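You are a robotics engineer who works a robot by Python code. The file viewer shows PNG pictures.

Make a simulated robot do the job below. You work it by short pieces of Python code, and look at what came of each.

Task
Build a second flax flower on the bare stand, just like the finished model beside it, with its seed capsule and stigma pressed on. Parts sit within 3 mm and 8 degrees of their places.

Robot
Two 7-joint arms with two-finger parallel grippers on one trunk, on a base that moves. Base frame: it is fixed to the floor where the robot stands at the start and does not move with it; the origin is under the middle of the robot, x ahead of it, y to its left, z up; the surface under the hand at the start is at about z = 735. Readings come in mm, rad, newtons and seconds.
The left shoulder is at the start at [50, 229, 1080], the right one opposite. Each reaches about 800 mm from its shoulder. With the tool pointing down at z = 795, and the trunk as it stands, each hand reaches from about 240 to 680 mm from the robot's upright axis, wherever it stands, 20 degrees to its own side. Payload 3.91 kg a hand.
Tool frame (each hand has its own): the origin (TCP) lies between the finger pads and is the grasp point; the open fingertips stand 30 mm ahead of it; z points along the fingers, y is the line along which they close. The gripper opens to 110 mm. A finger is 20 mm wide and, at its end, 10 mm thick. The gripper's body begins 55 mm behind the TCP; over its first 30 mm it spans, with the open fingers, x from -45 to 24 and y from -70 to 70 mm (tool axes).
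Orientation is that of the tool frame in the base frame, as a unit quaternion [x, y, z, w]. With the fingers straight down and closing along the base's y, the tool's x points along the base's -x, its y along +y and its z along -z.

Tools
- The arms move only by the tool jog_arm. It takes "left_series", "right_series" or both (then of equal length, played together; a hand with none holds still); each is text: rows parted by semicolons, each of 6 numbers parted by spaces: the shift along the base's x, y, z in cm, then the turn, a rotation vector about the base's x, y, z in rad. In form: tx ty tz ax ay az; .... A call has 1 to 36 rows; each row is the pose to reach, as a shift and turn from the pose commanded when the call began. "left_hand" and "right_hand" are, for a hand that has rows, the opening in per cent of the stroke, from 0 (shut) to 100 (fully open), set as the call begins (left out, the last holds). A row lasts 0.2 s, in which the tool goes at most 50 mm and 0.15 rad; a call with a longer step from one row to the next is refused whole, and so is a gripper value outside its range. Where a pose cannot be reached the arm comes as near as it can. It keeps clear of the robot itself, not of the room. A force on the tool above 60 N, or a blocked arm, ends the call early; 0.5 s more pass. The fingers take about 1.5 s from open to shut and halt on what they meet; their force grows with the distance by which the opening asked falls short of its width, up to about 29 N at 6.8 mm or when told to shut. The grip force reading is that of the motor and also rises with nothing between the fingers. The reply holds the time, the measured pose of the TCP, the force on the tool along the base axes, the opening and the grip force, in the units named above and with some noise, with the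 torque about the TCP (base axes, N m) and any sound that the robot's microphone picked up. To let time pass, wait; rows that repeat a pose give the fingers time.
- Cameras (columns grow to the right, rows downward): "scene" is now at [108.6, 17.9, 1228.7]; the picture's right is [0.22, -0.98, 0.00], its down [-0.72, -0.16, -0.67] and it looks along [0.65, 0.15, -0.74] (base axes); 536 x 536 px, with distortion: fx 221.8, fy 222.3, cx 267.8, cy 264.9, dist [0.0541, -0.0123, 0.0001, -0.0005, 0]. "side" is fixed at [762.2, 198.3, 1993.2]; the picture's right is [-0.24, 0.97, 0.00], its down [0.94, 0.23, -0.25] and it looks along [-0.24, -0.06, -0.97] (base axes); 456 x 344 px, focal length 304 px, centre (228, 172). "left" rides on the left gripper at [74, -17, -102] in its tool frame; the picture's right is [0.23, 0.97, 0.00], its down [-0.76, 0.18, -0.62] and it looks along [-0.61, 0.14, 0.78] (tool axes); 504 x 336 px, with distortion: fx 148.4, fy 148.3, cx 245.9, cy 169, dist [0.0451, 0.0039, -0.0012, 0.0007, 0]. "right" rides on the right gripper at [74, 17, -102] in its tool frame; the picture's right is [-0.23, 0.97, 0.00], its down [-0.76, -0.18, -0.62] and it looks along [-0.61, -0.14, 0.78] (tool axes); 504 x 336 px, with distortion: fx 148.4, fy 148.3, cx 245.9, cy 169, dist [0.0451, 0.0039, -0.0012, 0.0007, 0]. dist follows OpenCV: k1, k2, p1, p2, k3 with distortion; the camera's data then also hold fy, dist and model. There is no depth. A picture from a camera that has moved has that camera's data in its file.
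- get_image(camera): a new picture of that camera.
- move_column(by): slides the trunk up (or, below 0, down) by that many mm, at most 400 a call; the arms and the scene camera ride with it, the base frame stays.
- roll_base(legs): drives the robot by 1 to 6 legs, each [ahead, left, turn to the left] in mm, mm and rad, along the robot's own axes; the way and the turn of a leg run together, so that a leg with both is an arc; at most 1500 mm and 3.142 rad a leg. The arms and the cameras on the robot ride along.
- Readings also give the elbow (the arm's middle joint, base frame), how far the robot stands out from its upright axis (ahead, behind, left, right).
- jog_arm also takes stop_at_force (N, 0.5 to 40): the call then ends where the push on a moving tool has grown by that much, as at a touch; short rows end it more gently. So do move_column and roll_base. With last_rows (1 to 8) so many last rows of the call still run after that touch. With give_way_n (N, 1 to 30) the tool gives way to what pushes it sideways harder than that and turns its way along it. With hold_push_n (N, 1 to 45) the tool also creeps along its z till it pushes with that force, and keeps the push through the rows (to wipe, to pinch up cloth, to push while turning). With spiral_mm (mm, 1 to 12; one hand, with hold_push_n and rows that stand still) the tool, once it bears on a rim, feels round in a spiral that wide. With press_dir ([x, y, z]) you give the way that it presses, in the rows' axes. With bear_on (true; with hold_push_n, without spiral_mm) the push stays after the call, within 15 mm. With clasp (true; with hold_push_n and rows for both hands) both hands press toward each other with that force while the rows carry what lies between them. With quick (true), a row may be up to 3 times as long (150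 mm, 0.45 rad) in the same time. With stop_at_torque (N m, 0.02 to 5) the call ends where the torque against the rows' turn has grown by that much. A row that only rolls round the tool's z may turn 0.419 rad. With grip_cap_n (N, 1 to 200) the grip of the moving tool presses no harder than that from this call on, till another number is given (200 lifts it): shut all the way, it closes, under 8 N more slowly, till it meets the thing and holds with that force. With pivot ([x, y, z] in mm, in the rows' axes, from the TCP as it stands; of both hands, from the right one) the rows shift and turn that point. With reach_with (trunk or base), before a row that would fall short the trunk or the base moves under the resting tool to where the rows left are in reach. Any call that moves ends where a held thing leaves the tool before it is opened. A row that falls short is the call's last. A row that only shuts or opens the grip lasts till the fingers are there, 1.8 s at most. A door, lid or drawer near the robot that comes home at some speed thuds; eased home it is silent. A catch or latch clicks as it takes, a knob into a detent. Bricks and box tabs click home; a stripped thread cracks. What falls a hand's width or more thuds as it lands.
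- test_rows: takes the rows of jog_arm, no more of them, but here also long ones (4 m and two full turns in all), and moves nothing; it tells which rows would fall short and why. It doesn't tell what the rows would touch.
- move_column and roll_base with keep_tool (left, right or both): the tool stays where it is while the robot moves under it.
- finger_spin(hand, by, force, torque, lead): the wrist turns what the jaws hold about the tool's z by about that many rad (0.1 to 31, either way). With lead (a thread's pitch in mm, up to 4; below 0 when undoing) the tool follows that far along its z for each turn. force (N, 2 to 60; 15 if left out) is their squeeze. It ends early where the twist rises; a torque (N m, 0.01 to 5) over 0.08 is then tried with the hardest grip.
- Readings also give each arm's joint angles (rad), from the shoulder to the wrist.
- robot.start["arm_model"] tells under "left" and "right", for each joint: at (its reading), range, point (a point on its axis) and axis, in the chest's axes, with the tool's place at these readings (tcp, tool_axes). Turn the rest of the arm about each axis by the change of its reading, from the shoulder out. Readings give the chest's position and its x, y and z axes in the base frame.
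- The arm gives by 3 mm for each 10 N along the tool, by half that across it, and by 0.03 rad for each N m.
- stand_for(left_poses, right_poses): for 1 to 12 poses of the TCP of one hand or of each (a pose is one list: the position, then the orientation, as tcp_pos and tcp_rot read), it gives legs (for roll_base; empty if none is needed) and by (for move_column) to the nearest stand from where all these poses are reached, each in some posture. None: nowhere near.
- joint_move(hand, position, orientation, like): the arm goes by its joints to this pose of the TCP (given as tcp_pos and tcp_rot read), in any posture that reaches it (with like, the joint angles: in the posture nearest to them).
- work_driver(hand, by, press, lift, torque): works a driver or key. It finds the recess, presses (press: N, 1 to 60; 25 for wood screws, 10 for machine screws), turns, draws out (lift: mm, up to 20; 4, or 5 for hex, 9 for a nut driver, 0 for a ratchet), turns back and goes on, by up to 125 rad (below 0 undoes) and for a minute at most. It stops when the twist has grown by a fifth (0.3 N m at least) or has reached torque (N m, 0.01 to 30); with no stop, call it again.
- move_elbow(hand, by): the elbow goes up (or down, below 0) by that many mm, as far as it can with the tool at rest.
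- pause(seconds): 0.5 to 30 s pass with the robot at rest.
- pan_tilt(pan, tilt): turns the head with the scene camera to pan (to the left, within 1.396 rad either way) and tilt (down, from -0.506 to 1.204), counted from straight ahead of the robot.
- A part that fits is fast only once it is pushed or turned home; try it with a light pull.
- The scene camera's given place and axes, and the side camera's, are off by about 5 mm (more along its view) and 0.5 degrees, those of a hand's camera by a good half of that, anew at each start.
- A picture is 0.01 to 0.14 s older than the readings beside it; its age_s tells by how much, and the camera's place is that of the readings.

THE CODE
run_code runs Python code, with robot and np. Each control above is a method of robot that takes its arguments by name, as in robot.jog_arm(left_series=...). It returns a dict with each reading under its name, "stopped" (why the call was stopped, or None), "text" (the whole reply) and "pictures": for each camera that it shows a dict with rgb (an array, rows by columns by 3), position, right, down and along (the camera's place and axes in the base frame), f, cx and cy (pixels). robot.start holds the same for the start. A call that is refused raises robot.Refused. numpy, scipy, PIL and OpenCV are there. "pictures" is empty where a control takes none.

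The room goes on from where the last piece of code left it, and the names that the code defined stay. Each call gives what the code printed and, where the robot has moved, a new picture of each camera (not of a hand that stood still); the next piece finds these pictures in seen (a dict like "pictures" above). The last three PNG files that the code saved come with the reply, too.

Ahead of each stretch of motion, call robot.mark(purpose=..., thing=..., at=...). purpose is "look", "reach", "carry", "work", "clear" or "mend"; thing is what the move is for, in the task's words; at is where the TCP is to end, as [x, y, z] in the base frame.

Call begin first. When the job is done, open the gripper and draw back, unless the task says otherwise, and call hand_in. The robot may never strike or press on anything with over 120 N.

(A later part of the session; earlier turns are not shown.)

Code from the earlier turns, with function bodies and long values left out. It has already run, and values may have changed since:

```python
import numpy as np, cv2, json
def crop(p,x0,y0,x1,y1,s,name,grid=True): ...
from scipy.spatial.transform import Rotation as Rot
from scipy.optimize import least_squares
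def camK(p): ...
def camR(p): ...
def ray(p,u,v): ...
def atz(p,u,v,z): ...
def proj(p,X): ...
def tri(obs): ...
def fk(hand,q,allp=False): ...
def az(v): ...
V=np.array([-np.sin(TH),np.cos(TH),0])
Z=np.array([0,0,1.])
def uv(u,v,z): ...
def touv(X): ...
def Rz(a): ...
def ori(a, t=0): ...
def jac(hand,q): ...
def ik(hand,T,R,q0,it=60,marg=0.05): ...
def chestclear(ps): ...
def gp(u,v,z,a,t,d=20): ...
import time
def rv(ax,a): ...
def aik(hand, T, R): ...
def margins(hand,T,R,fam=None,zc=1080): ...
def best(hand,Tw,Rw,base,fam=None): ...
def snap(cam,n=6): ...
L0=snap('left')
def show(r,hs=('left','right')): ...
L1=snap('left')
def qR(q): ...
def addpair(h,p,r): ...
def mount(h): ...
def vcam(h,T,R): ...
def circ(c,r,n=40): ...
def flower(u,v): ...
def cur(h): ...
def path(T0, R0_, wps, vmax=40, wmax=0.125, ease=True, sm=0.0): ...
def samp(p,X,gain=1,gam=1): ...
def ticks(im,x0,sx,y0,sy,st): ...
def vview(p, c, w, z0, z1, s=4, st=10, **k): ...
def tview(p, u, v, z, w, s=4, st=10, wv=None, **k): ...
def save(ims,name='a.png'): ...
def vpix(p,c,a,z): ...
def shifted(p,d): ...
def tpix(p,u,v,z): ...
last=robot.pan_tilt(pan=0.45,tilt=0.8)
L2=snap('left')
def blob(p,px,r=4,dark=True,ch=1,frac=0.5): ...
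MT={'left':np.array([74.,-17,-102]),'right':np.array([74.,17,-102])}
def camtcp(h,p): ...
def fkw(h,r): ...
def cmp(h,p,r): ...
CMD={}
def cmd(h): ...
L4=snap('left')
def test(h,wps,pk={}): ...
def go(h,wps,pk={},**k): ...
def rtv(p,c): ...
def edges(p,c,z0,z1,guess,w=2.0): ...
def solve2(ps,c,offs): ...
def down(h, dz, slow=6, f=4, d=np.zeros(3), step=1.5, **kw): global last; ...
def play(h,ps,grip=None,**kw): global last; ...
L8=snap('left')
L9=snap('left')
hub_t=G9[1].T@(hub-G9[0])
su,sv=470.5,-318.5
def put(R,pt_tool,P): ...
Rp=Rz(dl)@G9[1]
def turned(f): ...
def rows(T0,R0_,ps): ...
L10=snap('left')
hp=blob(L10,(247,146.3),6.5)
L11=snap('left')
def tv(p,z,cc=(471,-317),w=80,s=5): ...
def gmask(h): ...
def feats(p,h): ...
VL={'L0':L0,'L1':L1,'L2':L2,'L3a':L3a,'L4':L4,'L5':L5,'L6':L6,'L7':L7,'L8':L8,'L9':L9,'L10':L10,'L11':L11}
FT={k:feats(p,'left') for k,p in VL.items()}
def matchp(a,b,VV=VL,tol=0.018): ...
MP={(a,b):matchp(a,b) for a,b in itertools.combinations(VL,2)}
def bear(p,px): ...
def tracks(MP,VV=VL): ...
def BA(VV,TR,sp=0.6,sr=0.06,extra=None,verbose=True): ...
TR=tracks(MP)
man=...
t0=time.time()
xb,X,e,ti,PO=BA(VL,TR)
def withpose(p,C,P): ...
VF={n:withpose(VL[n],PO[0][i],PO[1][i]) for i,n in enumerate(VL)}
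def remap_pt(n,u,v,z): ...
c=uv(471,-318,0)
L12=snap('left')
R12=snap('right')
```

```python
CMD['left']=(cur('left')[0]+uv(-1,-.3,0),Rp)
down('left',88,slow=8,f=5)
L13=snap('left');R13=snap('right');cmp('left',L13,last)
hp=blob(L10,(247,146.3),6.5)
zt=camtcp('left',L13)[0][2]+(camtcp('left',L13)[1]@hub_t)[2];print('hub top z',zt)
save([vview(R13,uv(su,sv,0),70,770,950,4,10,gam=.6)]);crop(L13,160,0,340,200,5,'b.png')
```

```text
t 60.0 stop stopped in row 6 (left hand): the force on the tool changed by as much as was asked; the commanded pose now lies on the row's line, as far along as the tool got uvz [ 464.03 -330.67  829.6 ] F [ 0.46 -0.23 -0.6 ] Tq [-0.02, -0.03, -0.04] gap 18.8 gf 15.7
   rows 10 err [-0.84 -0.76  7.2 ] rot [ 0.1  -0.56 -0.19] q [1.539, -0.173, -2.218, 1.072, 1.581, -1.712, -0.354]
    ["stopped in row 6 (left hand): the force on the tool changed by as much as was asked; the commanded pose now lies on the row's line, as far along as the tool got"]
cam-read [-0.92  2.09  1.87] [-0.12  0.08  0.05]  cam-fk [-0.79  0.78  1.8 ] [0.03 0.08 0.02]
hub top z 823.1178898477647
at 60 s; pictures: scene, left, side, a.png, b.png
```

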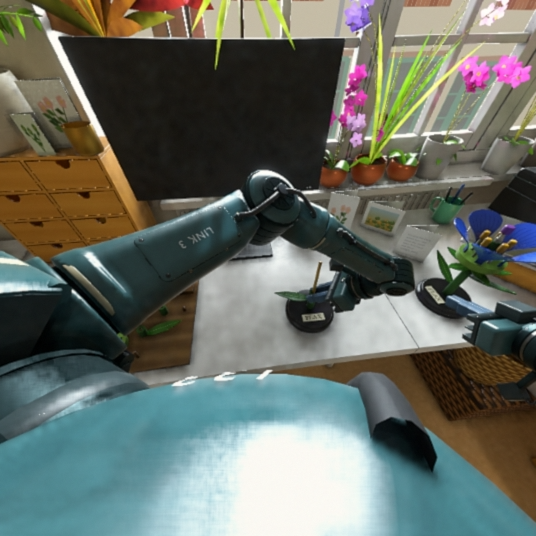

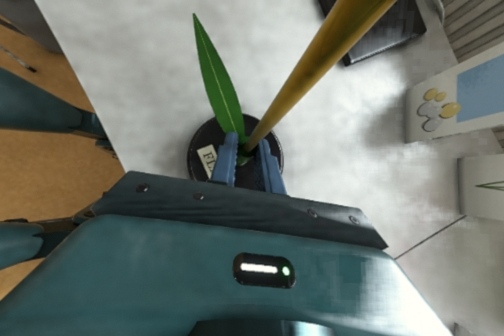

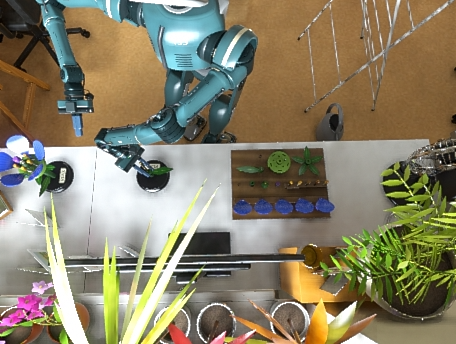

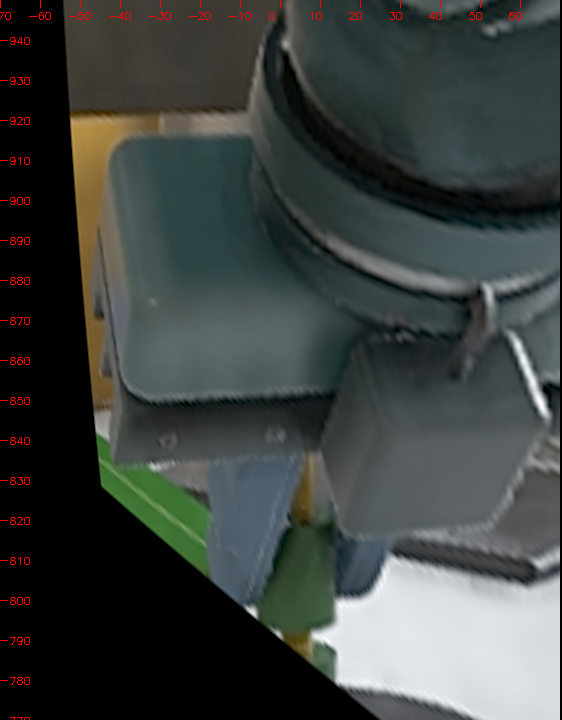

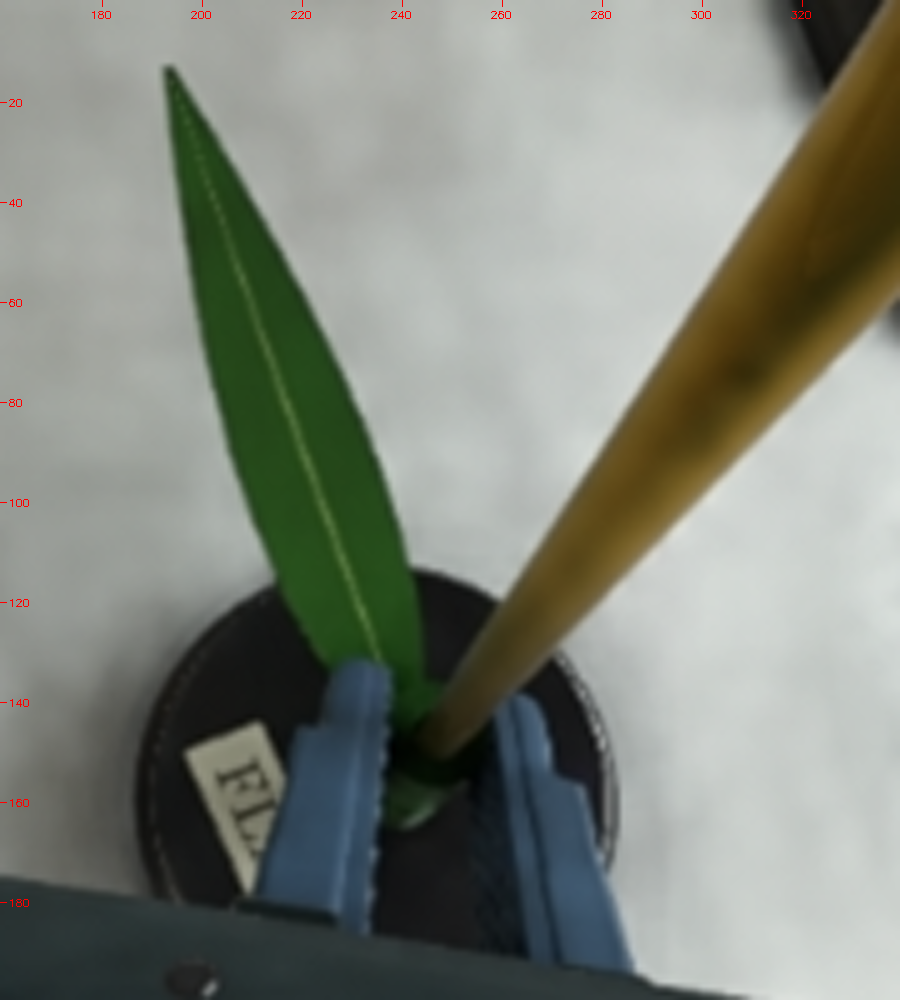

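```python
S13=snap('scene');D13=snap('side')
save([vview(S13,uv(su,sv,0),90,740,1040,3,10,gam=.6),tview(D13,450,-335,945,90,5,10,gam=.6)])
print(touv(L13['position']))
```

```text
[ 438.25 -332.97  956.1 ]
at 60 s; pictures: a.png
```

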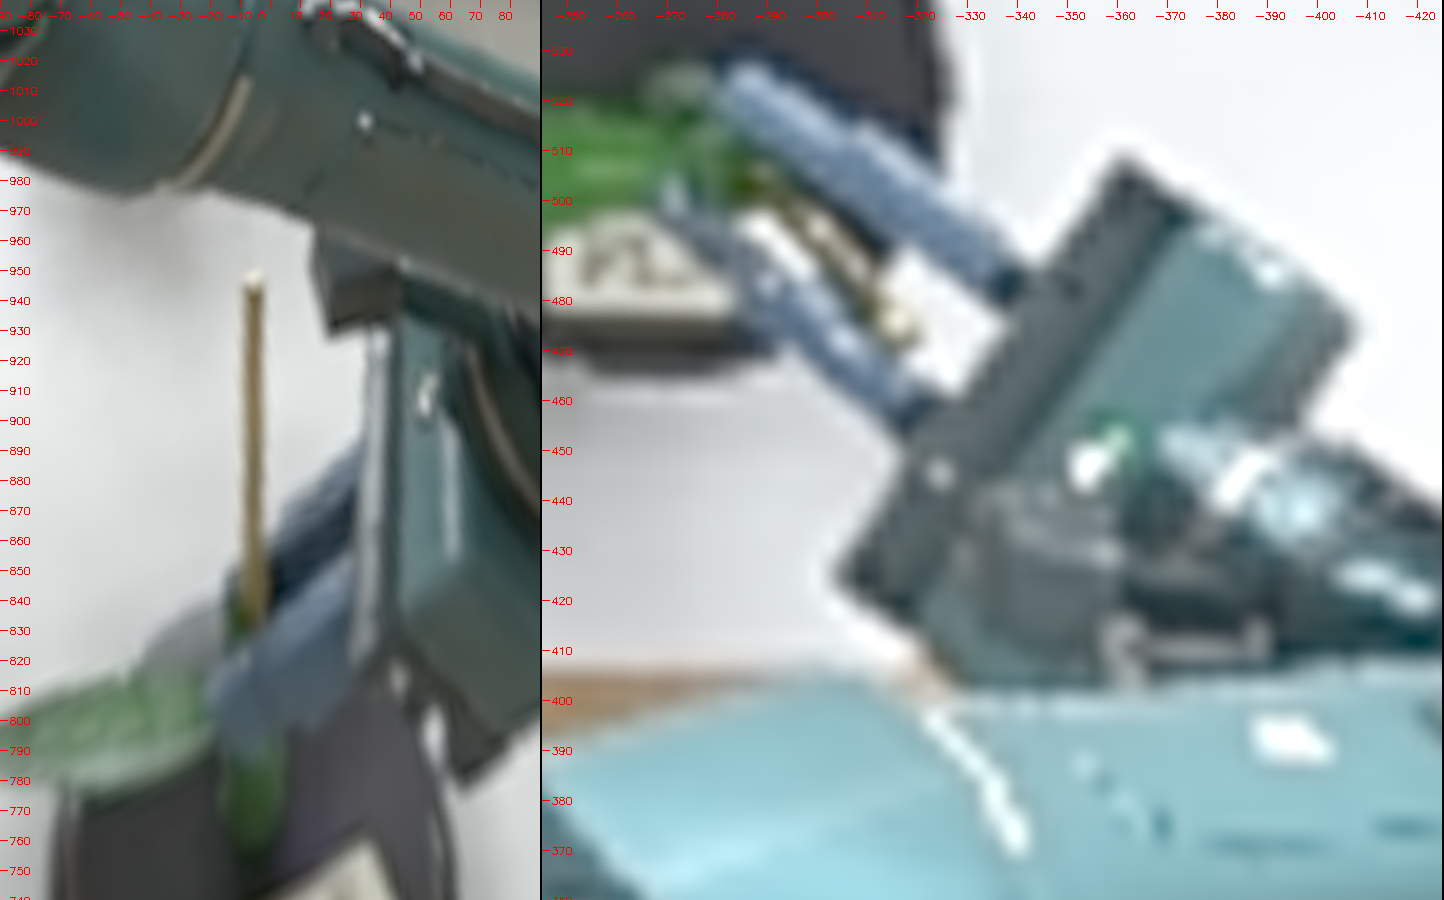

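```python
down('left',8,slow=8,f=5)
L14=snap('left');R14=snap('right');cmp('left',L14,last)
save([vview(R14,uv(su,sv,0),40,770,850,7,5,gam=.6),tview(L14,su,sv+40,835,60,5,10,wv=90,gam=.6)])
zt=camtcp('left',L14)[0][2]+(camtcp('left',L14)[1]@hub_t)[2];print('hub top z',zt,'leaf az',az(touv(atz(L14,193.2,12.5,zt+18.5)-atz(L14,*hp,zt))))
```

```text
t 61.5 stop None uvz [ 462.81 -329.41  824.7 ] F [ 2.24 -0.91  0.8 ] Tq [0.03, -0.11, -0.05] gap 18.8 gf 15.3
   rows 6 err [-1.22  1.26  3.1 ] rot [ 0.   -0.68 -0.08] q [1.52, -0.182, -2.224, 1.052, 1.571, -1.707, -0.354]
cam-read [ 1.39 -0.19 -1.59] [ 0.16 -0.04 -0.08]  cam-fk [0.78 0.4  0.4 ] [ 0.11  0.04 -0.  ]
hub top z 814.8250345593117 leaf az 90.3721836124981
at 62 s; pictures: scene, left, side, a.png
```

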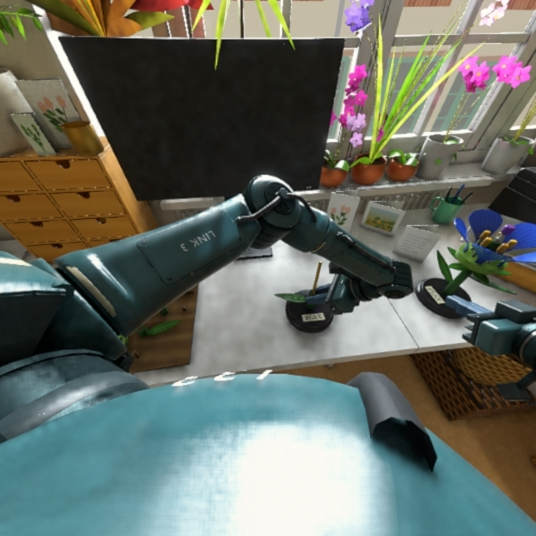

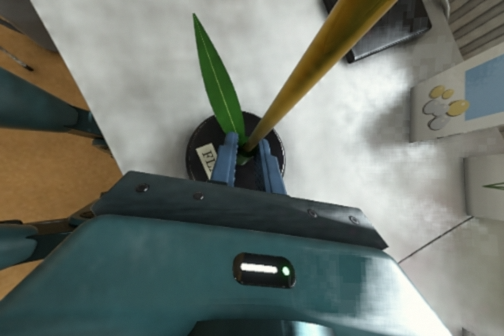

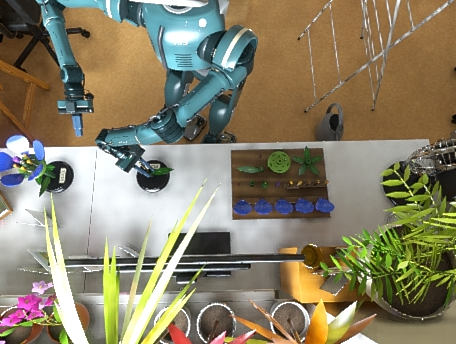

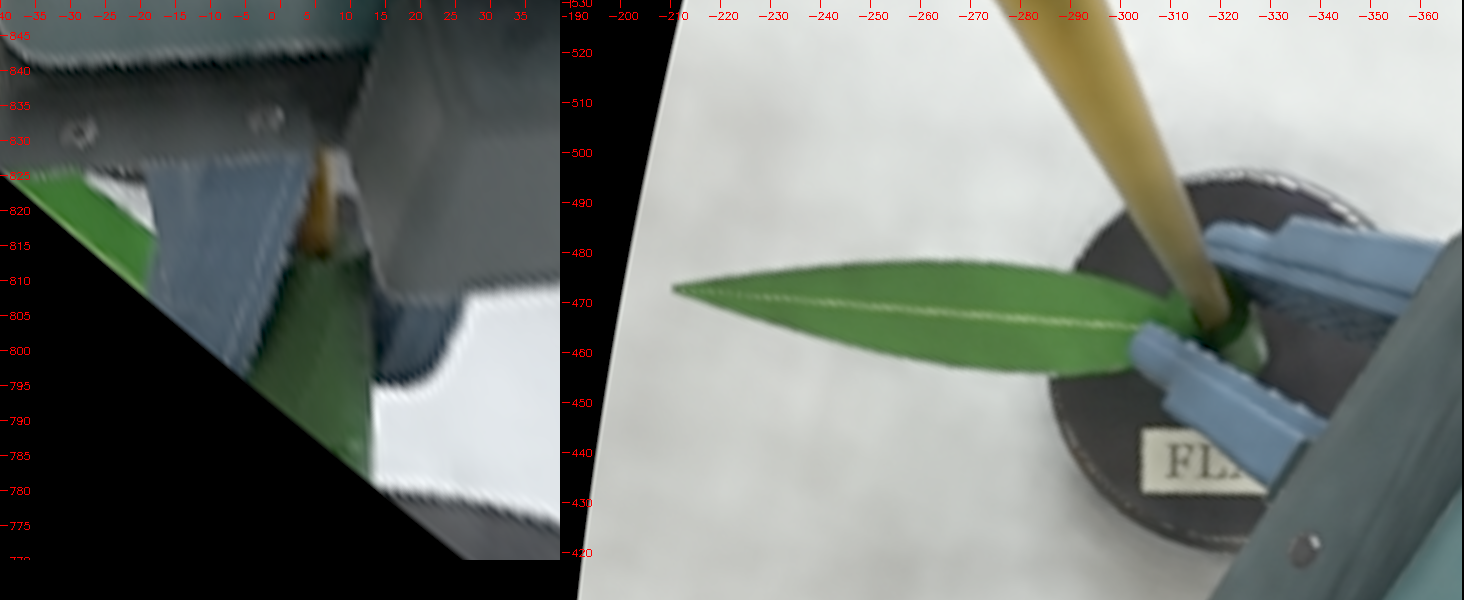

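```python
T,R=cmd('left');T=cur('left')[0];b=-R[:,2]
Wl=[(T+b*45,R),(T+b*45+Z*90+uv(-10,15,0),Rz(6)@R),gp(440,-170,950,-70,-8),gp(540,0,880,-25,30),gp(516.7,95.8,830,-15,42),gp(516.7,95.8,800,-15,42)]
print(test('left',Wl,dict(sm=20,wmax=.135)))
ps=path(T,R,Wl,sm=20,wmax=.135);print(len(ps))
for w in ps[::2]: print(touv(w[0]+30*w[1][:,2]),touv(w[0]+w[1]@MT['left']),touv(w[0]-190*w[1][:,2]))
```

```text
every row is in reach
24
[ 466.1  -324.55  818.59] [ 430.59 -346.53  965.03] [ 380.6  -450.75  977.22]
[ 449.91 -328.36  889.28] [ 415.84 -352.52 1035.72] [ 372.47 -459.66 1047.9 ]
[ 443.79 -300.29  926.97] [ 413.97 -316.52 1075.41] [ 387.28 -427.5  1097.34]
[ 441.62 -260.34  930.05] [ 414.99 -257.84 1079.96] [ 411.56 -366.82 1120.21]
[ 440.12 -221.47  933.73] [ 412.76 -199.99 1081.99] [ 431.58 -299.33 1139.32]
[ 439.5  -183.4   938.15] [ 407.53 -144.03 1081.74] [ 446.06 -226.73 1153.74]
[ 455.64 -143.1   928.36] [ 405.    -91.49 1062.38] [ 452.53 -154.   1148.06]
[ 482.66 -100.6   909.82] [ 406.2   -44.94 1029.17] [ 452.93  -86.1  1127.32]
[510.18 -57.24 892.14] [409.76  -4.57 993.78] [ 450.1   -23.66 1101.1 ]
[537.85 -12.79 875.22] [416.96  30.05 957.3 ] [ 445.76   32.21 1069.88]
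[533.25  49.03 845.19] [397.58  79.16 907.44] [ 410.04   92.21 1022.26]
[523.16  94.07 806.27] [380.33 114.74 854.85] [380.97 132.17 969.76]
at 62 s; pictures: scene, side
```

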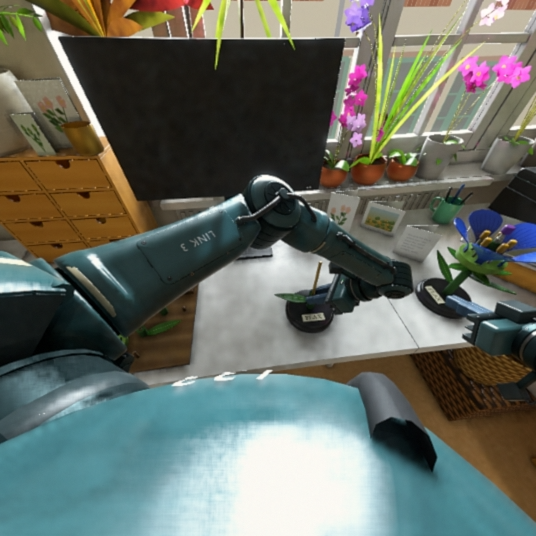

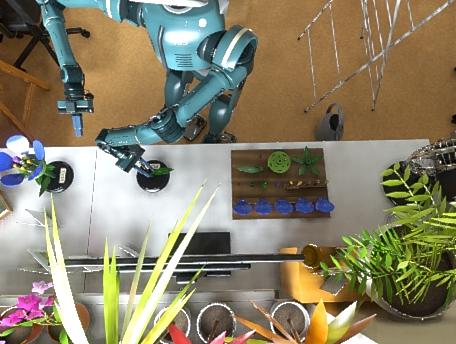

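```python
Wl=[(T+b*45,R),(np.r_[(T+b*45)[:2],1000.],Rz(6)@R),gp(450,-170,975,-70,-8),gp(540,0,890,-25,30),gp(516.7,95.8,830,-15,42),gp(516.7,95.8,800,-15,42)]
ps=path(T,R,Wl,sm=20,wmax=.135)
for w in ps[:9]: print(touv(w[0]+30*w[1][:,2]))
robot.mark(purpose="clear",thing="lower leaf",at=list(Wl[0][0]))
go('left',[],grip=31,hold=1)
robot.mark(purpose="reach",thing="second stem sleeve",at=list(gp(516.7,95.8,762,-15,42)[0]))
go('left',Wl,pk=dict(sm=20,wmax=.135))
L15=snap('left');R15=snap('right');S15=snap('scene');cmp('left',L15,last)
save([vview(L15,uv(516.7,95.8,0),45,730,820,7,5,gam=.6),vview(R15,uv(su,sv,0),60,760,950,3.3,10,gam=.6),tview(S15,470,-290,815,70,3,10,wv=90,gam=.7)])
```

```text
[ 466.3  -324.27  818.24]
[ 457.08 -337.48  850.  ]
[ 456.31 -337.58  888.05]
[ 455.81 -337.28  926.29]
[ 455.32 -336.5   963.71]
[ 454.32 -322.89  977.  ]
[ 453.14 -301.22  974.92]
[ 452.08 -279.85  972.96]
[ 451.17 -258.75  971.13]
t 62.1 stop None uvz [ 463.02 -330.19  823.5 ] F [0.73 0.01 0.  ] Tq [0.01, -0.01, -0.01] gap 31.0 gf 0.1
   rows 1 err [-1.01  0.48  1.9 ] rot [ 0.18 -0.24 -0.16] q [1.517, -0.18, -2.222, 1.049, 1.574, -1.707, -0.363] chest z 1145.0
    ["left joints allow a turn about the tool's z of: [2.618, -3.316]"]
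t 67.8 stop None uvz [503.88 100.1  815.4 ] F [-0.56 -0.16  0.8 ] Tq [0.01, 0.02, -0.02] gap 31.0 gf 0.1
   rows 26 err [0.1  0.83 0.54] rot [ 0.07 -0.05  0.15] q [1.56, 1.995, -2.41, 2.328, -0.012, -0.684, 1.504] chest z 1144.5
    ["left joints allow a turn about the tool's z of: [5.236, -1.92]"]
cam-read [-0.34  0.    1.26] [-0.08  0.07  0.05]  cam-fk [ 0.41 -0.4   1.87] [-0.02 -0.05  0.03]
at 68 s; pictures: scene, left, side, a.png
```

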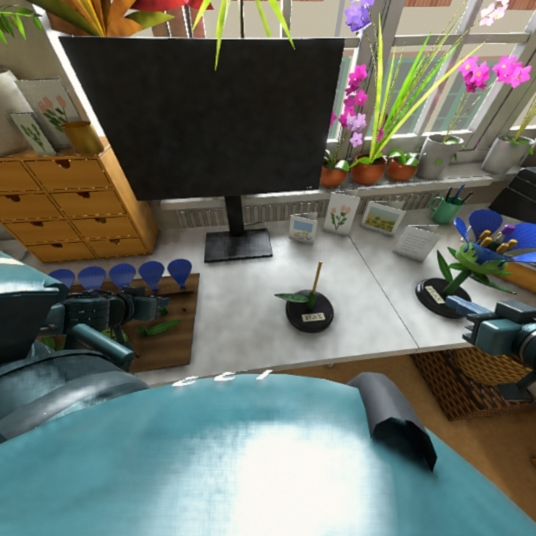

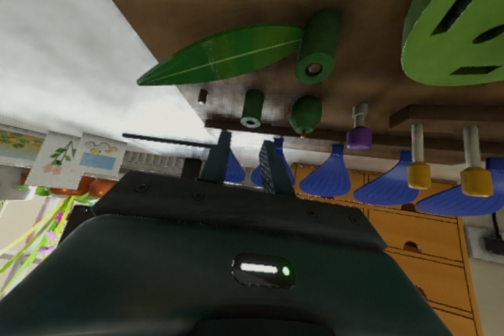

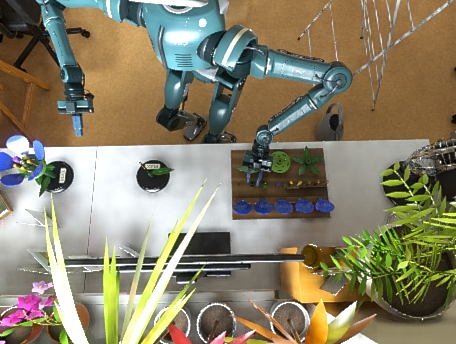

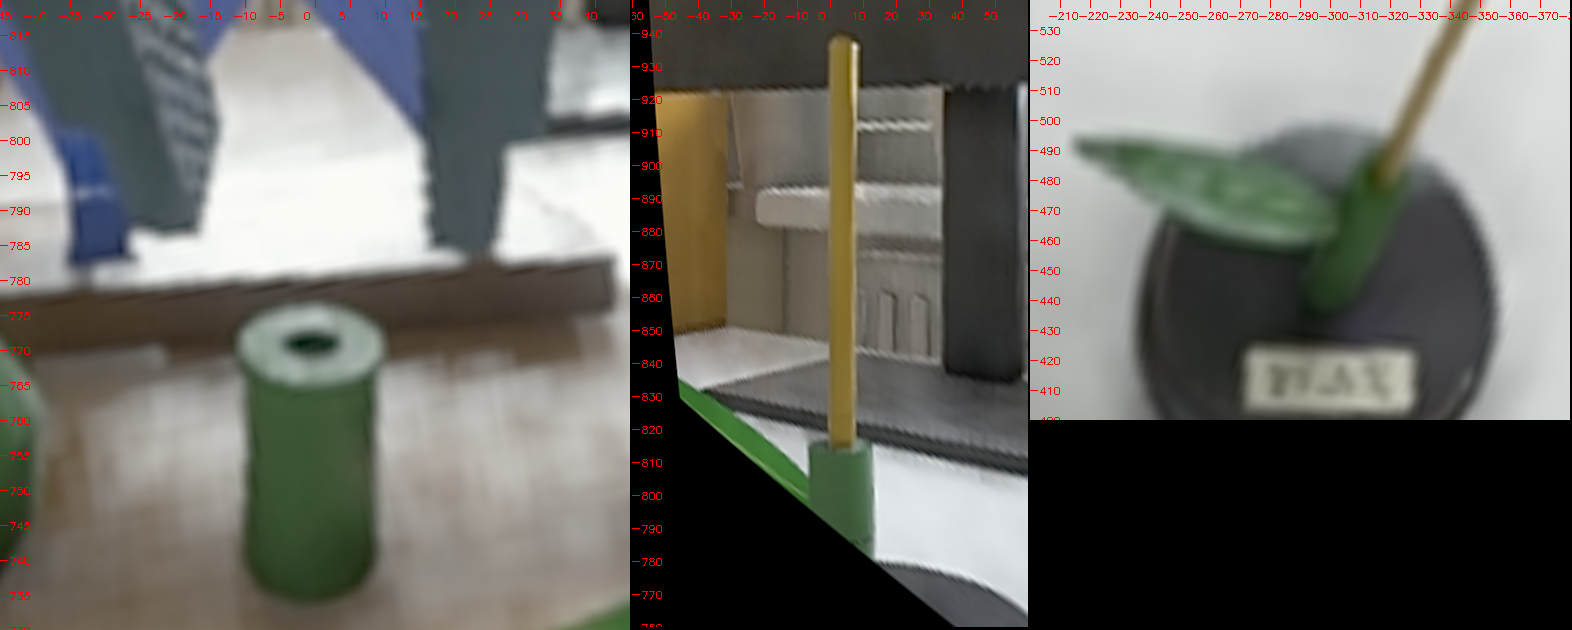

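```python
go('left',[gp(516.7,95.8,762,-15,42)],pk=dict(vmax=25),stop_at_force=6)
assert not last['stopped']
go('left',[],grip=0,hold=1,grip_cap_n=15)
L16=snap('left')
assert 16<last['left_finger_gap']<21
robot.mark(purpose="carry",thing="second stem sleeve",at=list(gp(su,sv,836,-25,42)[0]))
T,R=cmd('left')
go('left',[(T+42*Z,R),gp(555,0,860,-15,42),gp(555,-110,925,-20,42),gp(510,-260,985,-25,42),gp(471,-318.5,985,-25,42),gp(471,-318.5,968,-25,42)],pk=dict(sm=14))
L17=snap('left');R17=snap('right');cmp('left',L17,last)
save([vview(p,uv(su,sv,0),30,900,1000,8,5,gam=.6) for p in (L17,R17)])
```

```text
t 69.8 stop None uvz [503.72  99.52 778.9 ] F [-0.68 -1.37 -0.3 ] Tq [-0.01, 0.01, 0.0] gap 31.0 gf 0.1
   rows 4 err [-0.05  0.25  2.04] rot [ 0.07 -0.05  0.15] q [1.555, 1.817, -2.573, 2.215, -0.272, -0.71, 1.845] chest z 1150.5
    ["left joints allow a turn about the tool's z of: [5.061, -1.222]"]
t 70.7 stop None uvz [502.5   99.22 779.7 ] F [0.93 0.37 0.3 ] Tq [0.02, -0.01, -0.01] gap 18.4 gf 14.5
   rows 1 err [-1.27 -0.04  2.84] rot [ 0.07 -0.05  0.15] q [1.553, 1.819, -2.573, 2.217, -0.276, -0.712, 1.845] chest z 1150.5
    ["left joints allow a turn about the tool's z of: [5.061, -1.047]"]
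t 74.4 stop None uvz [ 457.29 -312.92  982.8 ] F [-0.16 -0.58 -0.4 ] Tq [0.02, -0.03, 0.0] gap 18.4 gf 12.5
   rows 16 err [-1.58 -0.07 -0.06] rot [-0.02  0.26  0.52] q [1.625, 0.483, -1.709, 2.119, 0.841, -1.618, 1.81] chest z 1149.4
    ["left joints allow a turn about the tool's z of: [5.411, -1.745]"]
cam-read [1.44 0.42 0.7 ] [-0.11 -0.11 -0.1 ]  cam-fk [ 0.81 -0.09 -0.36] [-0.06 -0.03  0.05]
at 74 s; pictures: scene, left, side, a.png
```

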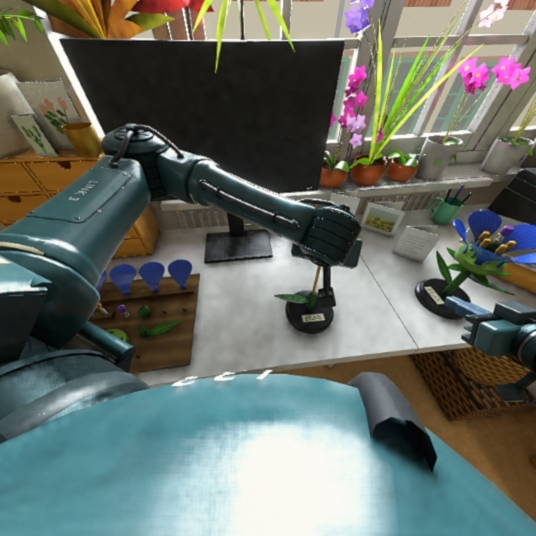

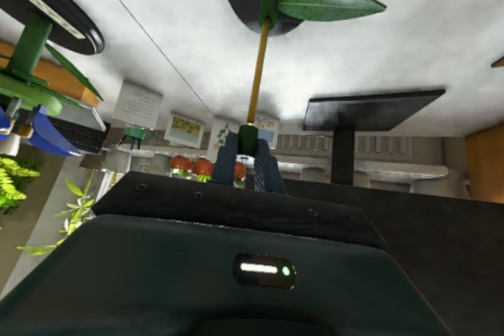

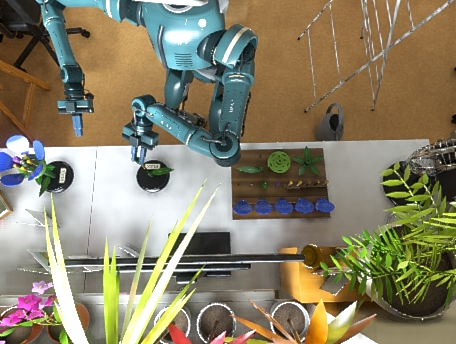

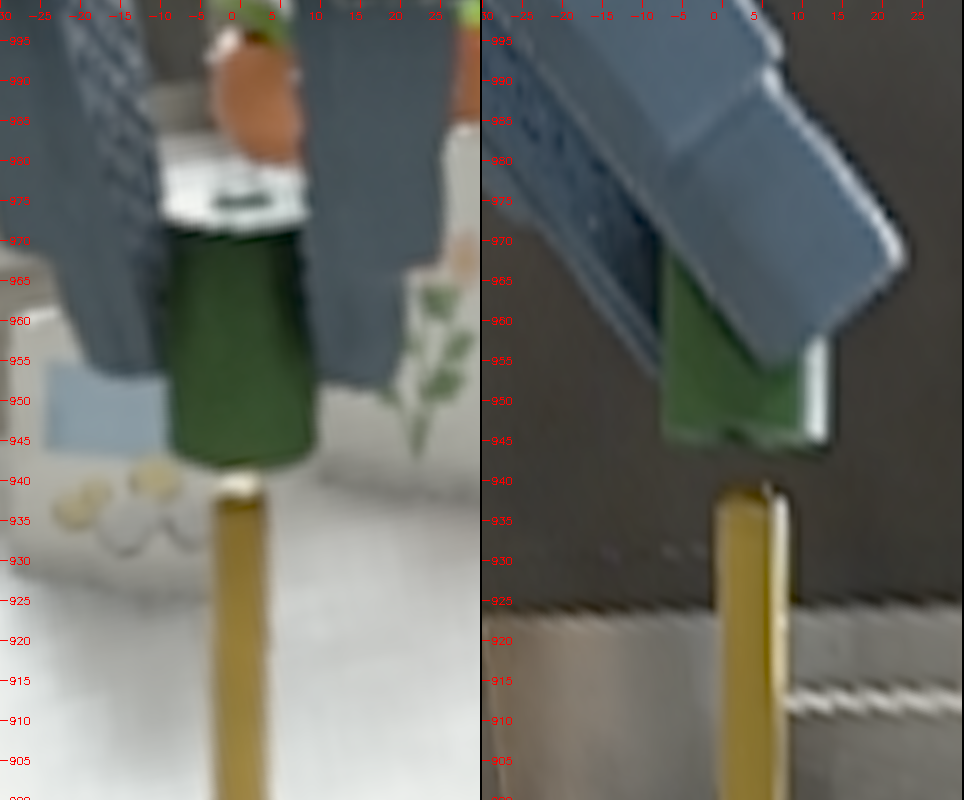

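```python
c=uv(su,sv,0)
eL=edges(L17,c,915,933,[-3.5,3.5]),edges(L17,c,946,949,[-9,9.7]);eR=edges(R17,c,895,908,[0,8]),edges(R17,c,946.5,950,[-7.3,13.2]);print(eL,eR)
d=solve2([L17,R17],c,[eL[0].mean()-eL[1].mean(),eR[0].mean()-eR[1].mean()]);print(touv(d))
T,R=cmd('left')
go('left',[(T+d-1.5*Z,R),(T+d-18*Z,R)],pk=dict(vmax=5),stop_at_force=4)
if not last['stopped']:
    down('left',112,slow=9,f=6)
L18=snap('left');R18=snap('right');cmp('left',L18,last)
save([vview(p,uv(su,sv,0),40,790,960,5,10,gam=.6) for p in (L18,R18)])
```

```text
(array([-3.37,  3.61]), array([-9.23,  9.79])) (array([-0.25,  7.64]), array([-7.7 , 12.76]))
[ 1.45 -0.3   0.  ]
t 75.9 stop None uvz [ 460.11 -312.84  965.8 ] F [-0.98  0.57  0.1 ] Tq [0.01, 0.0, 0.0] gap 18.4 gf 12.9
   rows 6 err [-0.21  0.3   0.94] rot [-0.09  0.26  0.37] q [1.592, 0.483, -1.733, 2.108, 0.794, -1.599, 1.819] chest z 1149.4
    ["left joints allow a turn about the tool's z of: [5.411, -2.443]"]
t 81.5 stop None uvz [ 461.01 -314.12  855.2 ] F [-0.64  0.69  0.4 ] Tq [-0.01, -0.03, -0.02] gap 18.4 gf 13.0
   rows 12 err [ 0.69 -0.98  2.34] rot [-0.03  0.15  0.52] q [1.391, 0.438, -1.909, 1.983, 0.525, -1.475, 1.923]
cam-read [-1.46  2.63  0.01] [ 0.02 -0.05 -0.18]  cam-fk [-0.43  2.03  0.18] [ 0.01 -0.02 -0.1 ]
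at 82 s; pictures: scene, left, side, a.png
```

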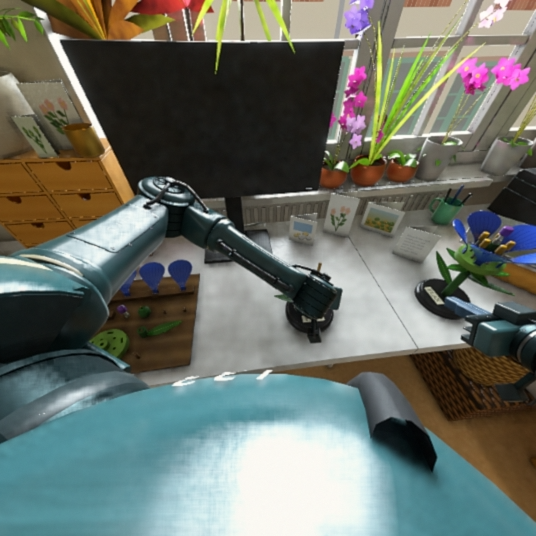

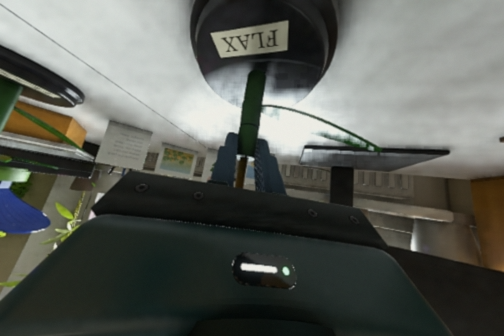

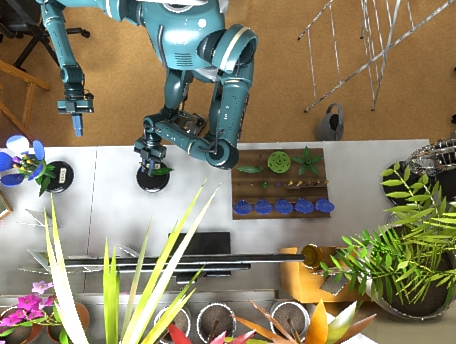

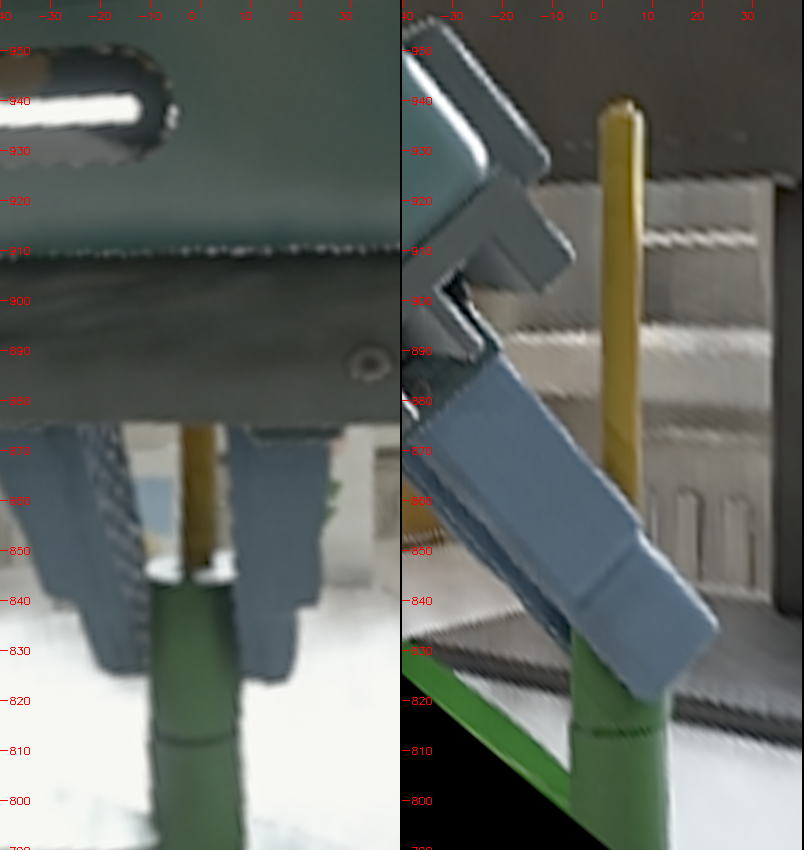

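```python
for n,tp,hb in [('L8',(164.7,61),None),('L9',(139.7,10.5),None)]:
    p=VF[n];h_=atz(p,*blob(VL[n],tpix(VL[n],456.5,134.6,767),4.5 if n=='L8' else 6,ch=1),767);t_=atz(p,*tp,785.5);print(n,touv(h_),touv(t_),az(touv(t_-h_)))
T,R=cmd('left');b=-Rz(15-25)@np.array([1,0,0])
Wl=[(T+b*40+Z*10,R),(T+b*48+Z*55+V*30,R),gp(500,-130,900,-35,42),gp(505,40,860,-55,42),gp(456.3,135,830,-60,42),gp(456.3,135,800,-60,42)]
print(test('left',Wl,dict(sm=20)))
for w in path(T,R,Wl,sm=20): print(touv(w[0]+30*w[1][:,2]),touv(w[0]+w[1]@MT['left']),touv(w[0]-190*w[1][:,2]))
```

```text
L8 [456.03 132.74 767.  ] [455.78  31.47 785.5 ] -90.14482913042306
L9 [457.33 132.38 767.  ] [456.89  30.45 785.5 ] -90.24636483884355
left hand would fall short: row 8, 9 (row 8: joint 4 at its end (1 is at the shoulder); short by 39.0 mm and 0.07 rad; another posture of the arm reaches the last pose; with reach_with the robot looks for a place from which the rows are in reach)
[ 459.57 -312.77  835.83] [ 322.49 -267.61  884.4 ] [ 326.15 -250.56  999.32]
[ 439.78 -293.13  856.2 ] [ 302.71 -247.97  904.78] [ 306.36 -230.92 1019.69]
[ 438.7  -267.96  882.28] [ 301.74 -222.44  930.86] [ 305.45 -205.4  1045.77]
[ 453.59 -235.21  887.41] [ 318.74 -183.81  935.99] [ 323.17 -166.94 1050.9 ]
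[ 471.09 -201.1   889.15] [ 338.59 -143.91  937.73] [ 343.75 -127.25 1052.64]
[ 488.56 -166.97  890.88] [ 358.65 -104.1   939.46] [ 364.53  -87.68 1054.37]
[ 503.44 -132.32  890.95] [376.45 -63.75 939.53] [ 383.05  -47.61 1054.44]
[506.4  -95.78 883.49] [385.05 -17.65 932.07] [ 392.87   -2.06 1046.98]
[507.2  -58.73 874.67] [392.21  28.49 923.25] [ 401.21   43.43 1038.17]
[507.91 -21.6  865.86] [399.97  74.2  914.44] [ 410.09   88.4  1029.35]
[508.54  15.61 857.04] [408.28 119.43 905.62] [ 419.46  132.81 1020.53]
[500.24  51.   847.34] [405.75 160.1  895.92] [ 417.64  172.86 1010.83]
[482.88  84.48 836.73] [391.81 196.44 885.31] [ 404.09  208.83 1000.23]
[465.9  117.14 825.43] [378.33 231.85 874.  ] [390.98 243.85 988.92]
[459.65 129.21 806.3 ] [373.26 244.82 854.88] [386.04 256.69 969.8 ]
[459.65 129.21 792.57] [373.26 244.82 841.15] [386.04 256.69 956.06]
at 82 s; pictures: scene, side
```

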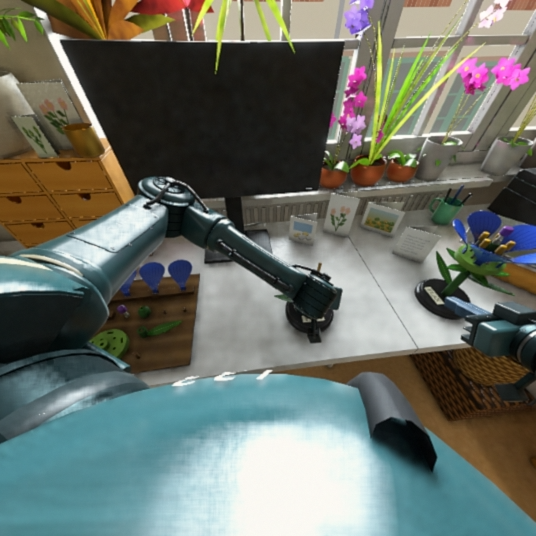

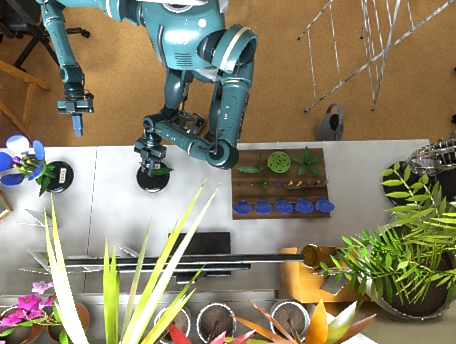

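```python
Wl=[(T+b*40+Z*10,R),(T+b*48+Z*55+V*30,R),gp(565,-140,895,-35,42),gp(555,-10,860,-52,42),gp(456.3,134,830,-60,42),gp(456.3,134,800,-60,42)]
tt=test('left',Wl,dict(sm=20));print(tt);assert 'every row' in tt
robot.mark(purpose="clear",thing="second stem sleeve",at=list(Wl[0][0]))
go('left',[],grip=33,hold=1)
robot.mark(purpose="reach",thing="upper leaf",at=list(gp(456.3,134,761,-60,42)[0]))
go('left',Wl,pk=dict(sm=20))
L19=snap('left');R19=snap('right');cmp('left',L19,last)
save([vview(L19,uv(456.3,134,0),45,730,820,7,5,gam=.6),vview(R19,uv(su,sv,0),60,760,950,3.3,10,gam=.6)])
```

```text
every row is in reach
t 82.1 stop None uvz [ 461.01 -314.12  855.2 ] F [-0.4  -0.72 -0.4 ] Tq [-0.01, 0.0, 0.02] gap 33.5 gf 0.0
   rows 1 err [ 0.69 -0.98  2.34] rot [-0.03  0.15  0.52] q [1.391, 0.438, -1.909, 1.983, 0.525, -1.475, 1.923] chest z 1150.6
    ["left joints allow a turn about the tool's z of: [5.411, -2.269]"]
t 86.2 stop None uvz [448.46 146.73 815.5 ] F [0.52 0.79 0.1 ] Tq [-0.04, 0.02, 0.02] gap 33.5 gf 0.1
   rows 18 err [-1.15  1.14  0.64] rot [ 0.17 -0.04  0.22] q [1.609, 2.332, -2.304, 2.073, 2.03, -0.501, -1.271] chest z 1152.9
    ["left joints allow a turn about the tool's z of: [1.92, -4.887]"]
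cam-read [-0.13 -0.14  2.1 ] [-0.02 -0.07 -0.  ]  cam-fk [-1.15  0.82  0.27] [-0.02  0.03  0.05]
at 86 s; pictures: scene, left, side, a.png
```

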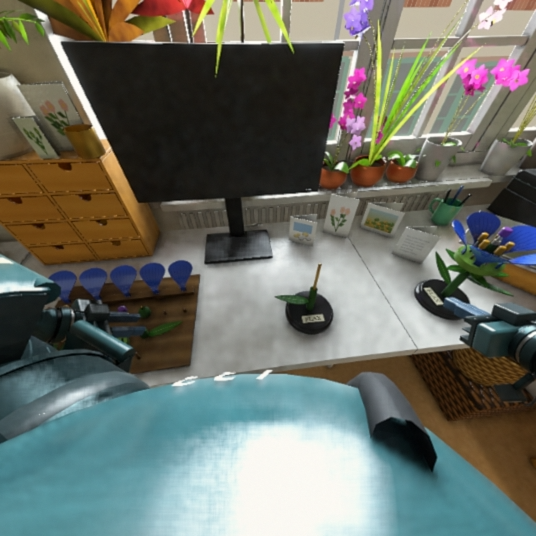

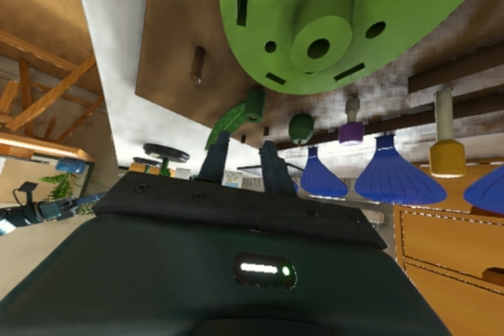

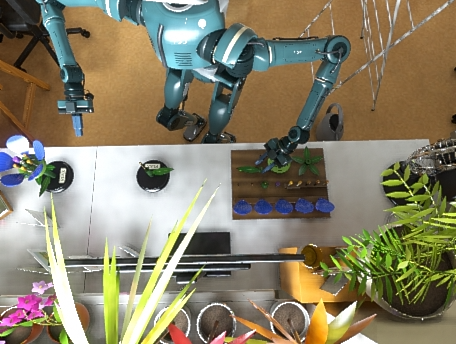

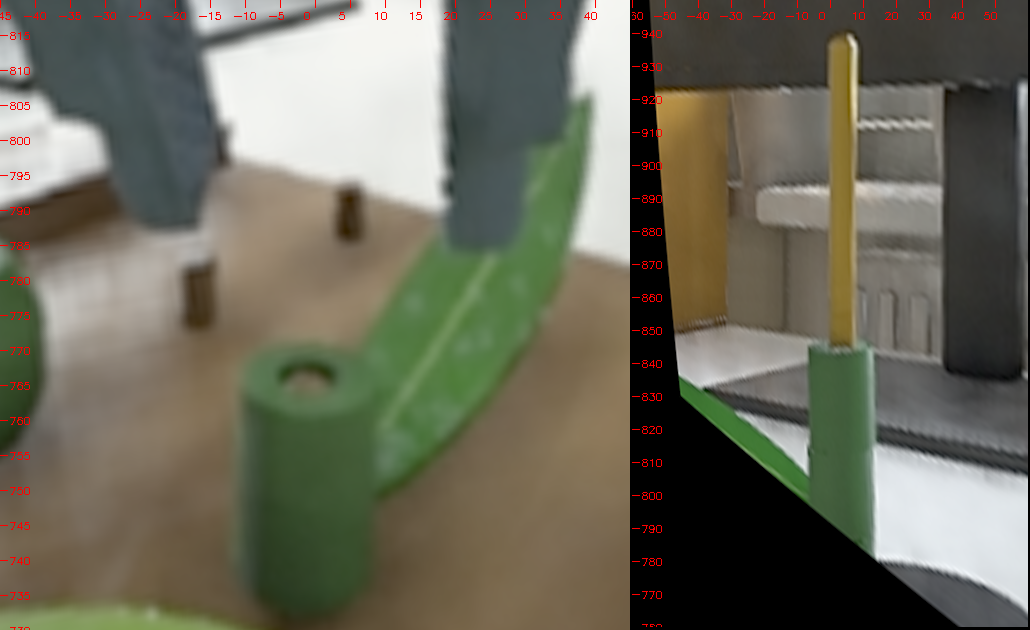

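```python
MT['left']=np.array([74.,-16.25,-102])
go('left',[gp(456.3+1.9,134+0.6,760.5,-60,42)],pk=dict(vmax=25),stop_at_force=6)
assert not last['stopped']
go('left',[],grip=0,hold=1,grip_cap_n=18)
L20=snap('left');cmp('left',L20,last)
assert 16<last['left_finger_gap']<21
robot.mark(purpose="carry",thing="upper leaf",at=list(gp(su,sv,865,-60,42)[0]))
T,R=cmd('left')
Wl=[(T+42*Z,R),gp(520,90,850,-60,42),gp(580,-30,900,-60,42),gp(560,-180,965,-60,42),gp(490,-290,985,-60,42),gp(472.5,-319,983,-60,42),gp(472.5,-319,966,-60,42)]
go('left',Wl,pk=dict(sm=12))
L21=snap('left');R21=snap('right');cmp('left',L21,last)
save([vview(p,uv(su,sv,0),30,900,1000,8,5,gam=.6) for p in (L21,R21)])
```

```text
t 88.1 stop None uvz [451.31 147.31 778.8 ] F [ 0.08 -0.85 -0.2 ] Tq [0.0, -0.02, -0.02] gap 33.5 gf 0.0
   rows 4 err [-0.2   1.12  3.44] rot [ 0.17 -0.04  0.22] q [1.738, 2.299, -2.468, 1.969, 2.033, -0.466, -1.344] chest z 1152.9
    ["left joints allow a turn about the tool's z of: [1.745, -4.887]"]
t 89.0 stop None uvz [451.13 147.05 778.8 ] F [-0.29  0.08  0.5 ] Tq [0.02, 0.04, -0.05] gap 18.4 gf 16.0
   rows 1 err [-0.38  0.86  3.44] rot [ 0.17 -0.04  0.22] q [1.738, 2.299, -2.47, 1.969, 2.035, -0.466, -1.344] chest z 1152.9
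    ["left joints allow a turn about the tool's z of: [1.745, -4.887]"]
cam-read [-0.88 -1.32 -3.63] [-0.13  0.04 -0.03]  cam-fk [-1.18 -1.13 -1.6 ] [-0.07 -0.05 -0.19]
t 93.1 stop None uvz [ 467.18 -306.56  982.2 ] F [ 0.58 -0.16  0.1 ] Tq [0.02, 0.0, 0.0] gap 18.4 gf 15.2
   rows 18 err [1.37 0.85 1.34] rot [ 0.17 -0.04  0.22] q [1.508, 0.787, -1.593, 2.197, 0.857, -1.148, 1.096] chest z 1149.5
    ["left joints allow a turn about the tool's z of: [4.887, -3.142]"]
cam-read [-2.44 -0.78  0.63] [-0.03  0.09 -0.05]  cam-fk [-0.92 -0.82 -0.48] [ 0.04  0.12 -0.06]
at 93 s; pictures: scene, left, side, a.png
```

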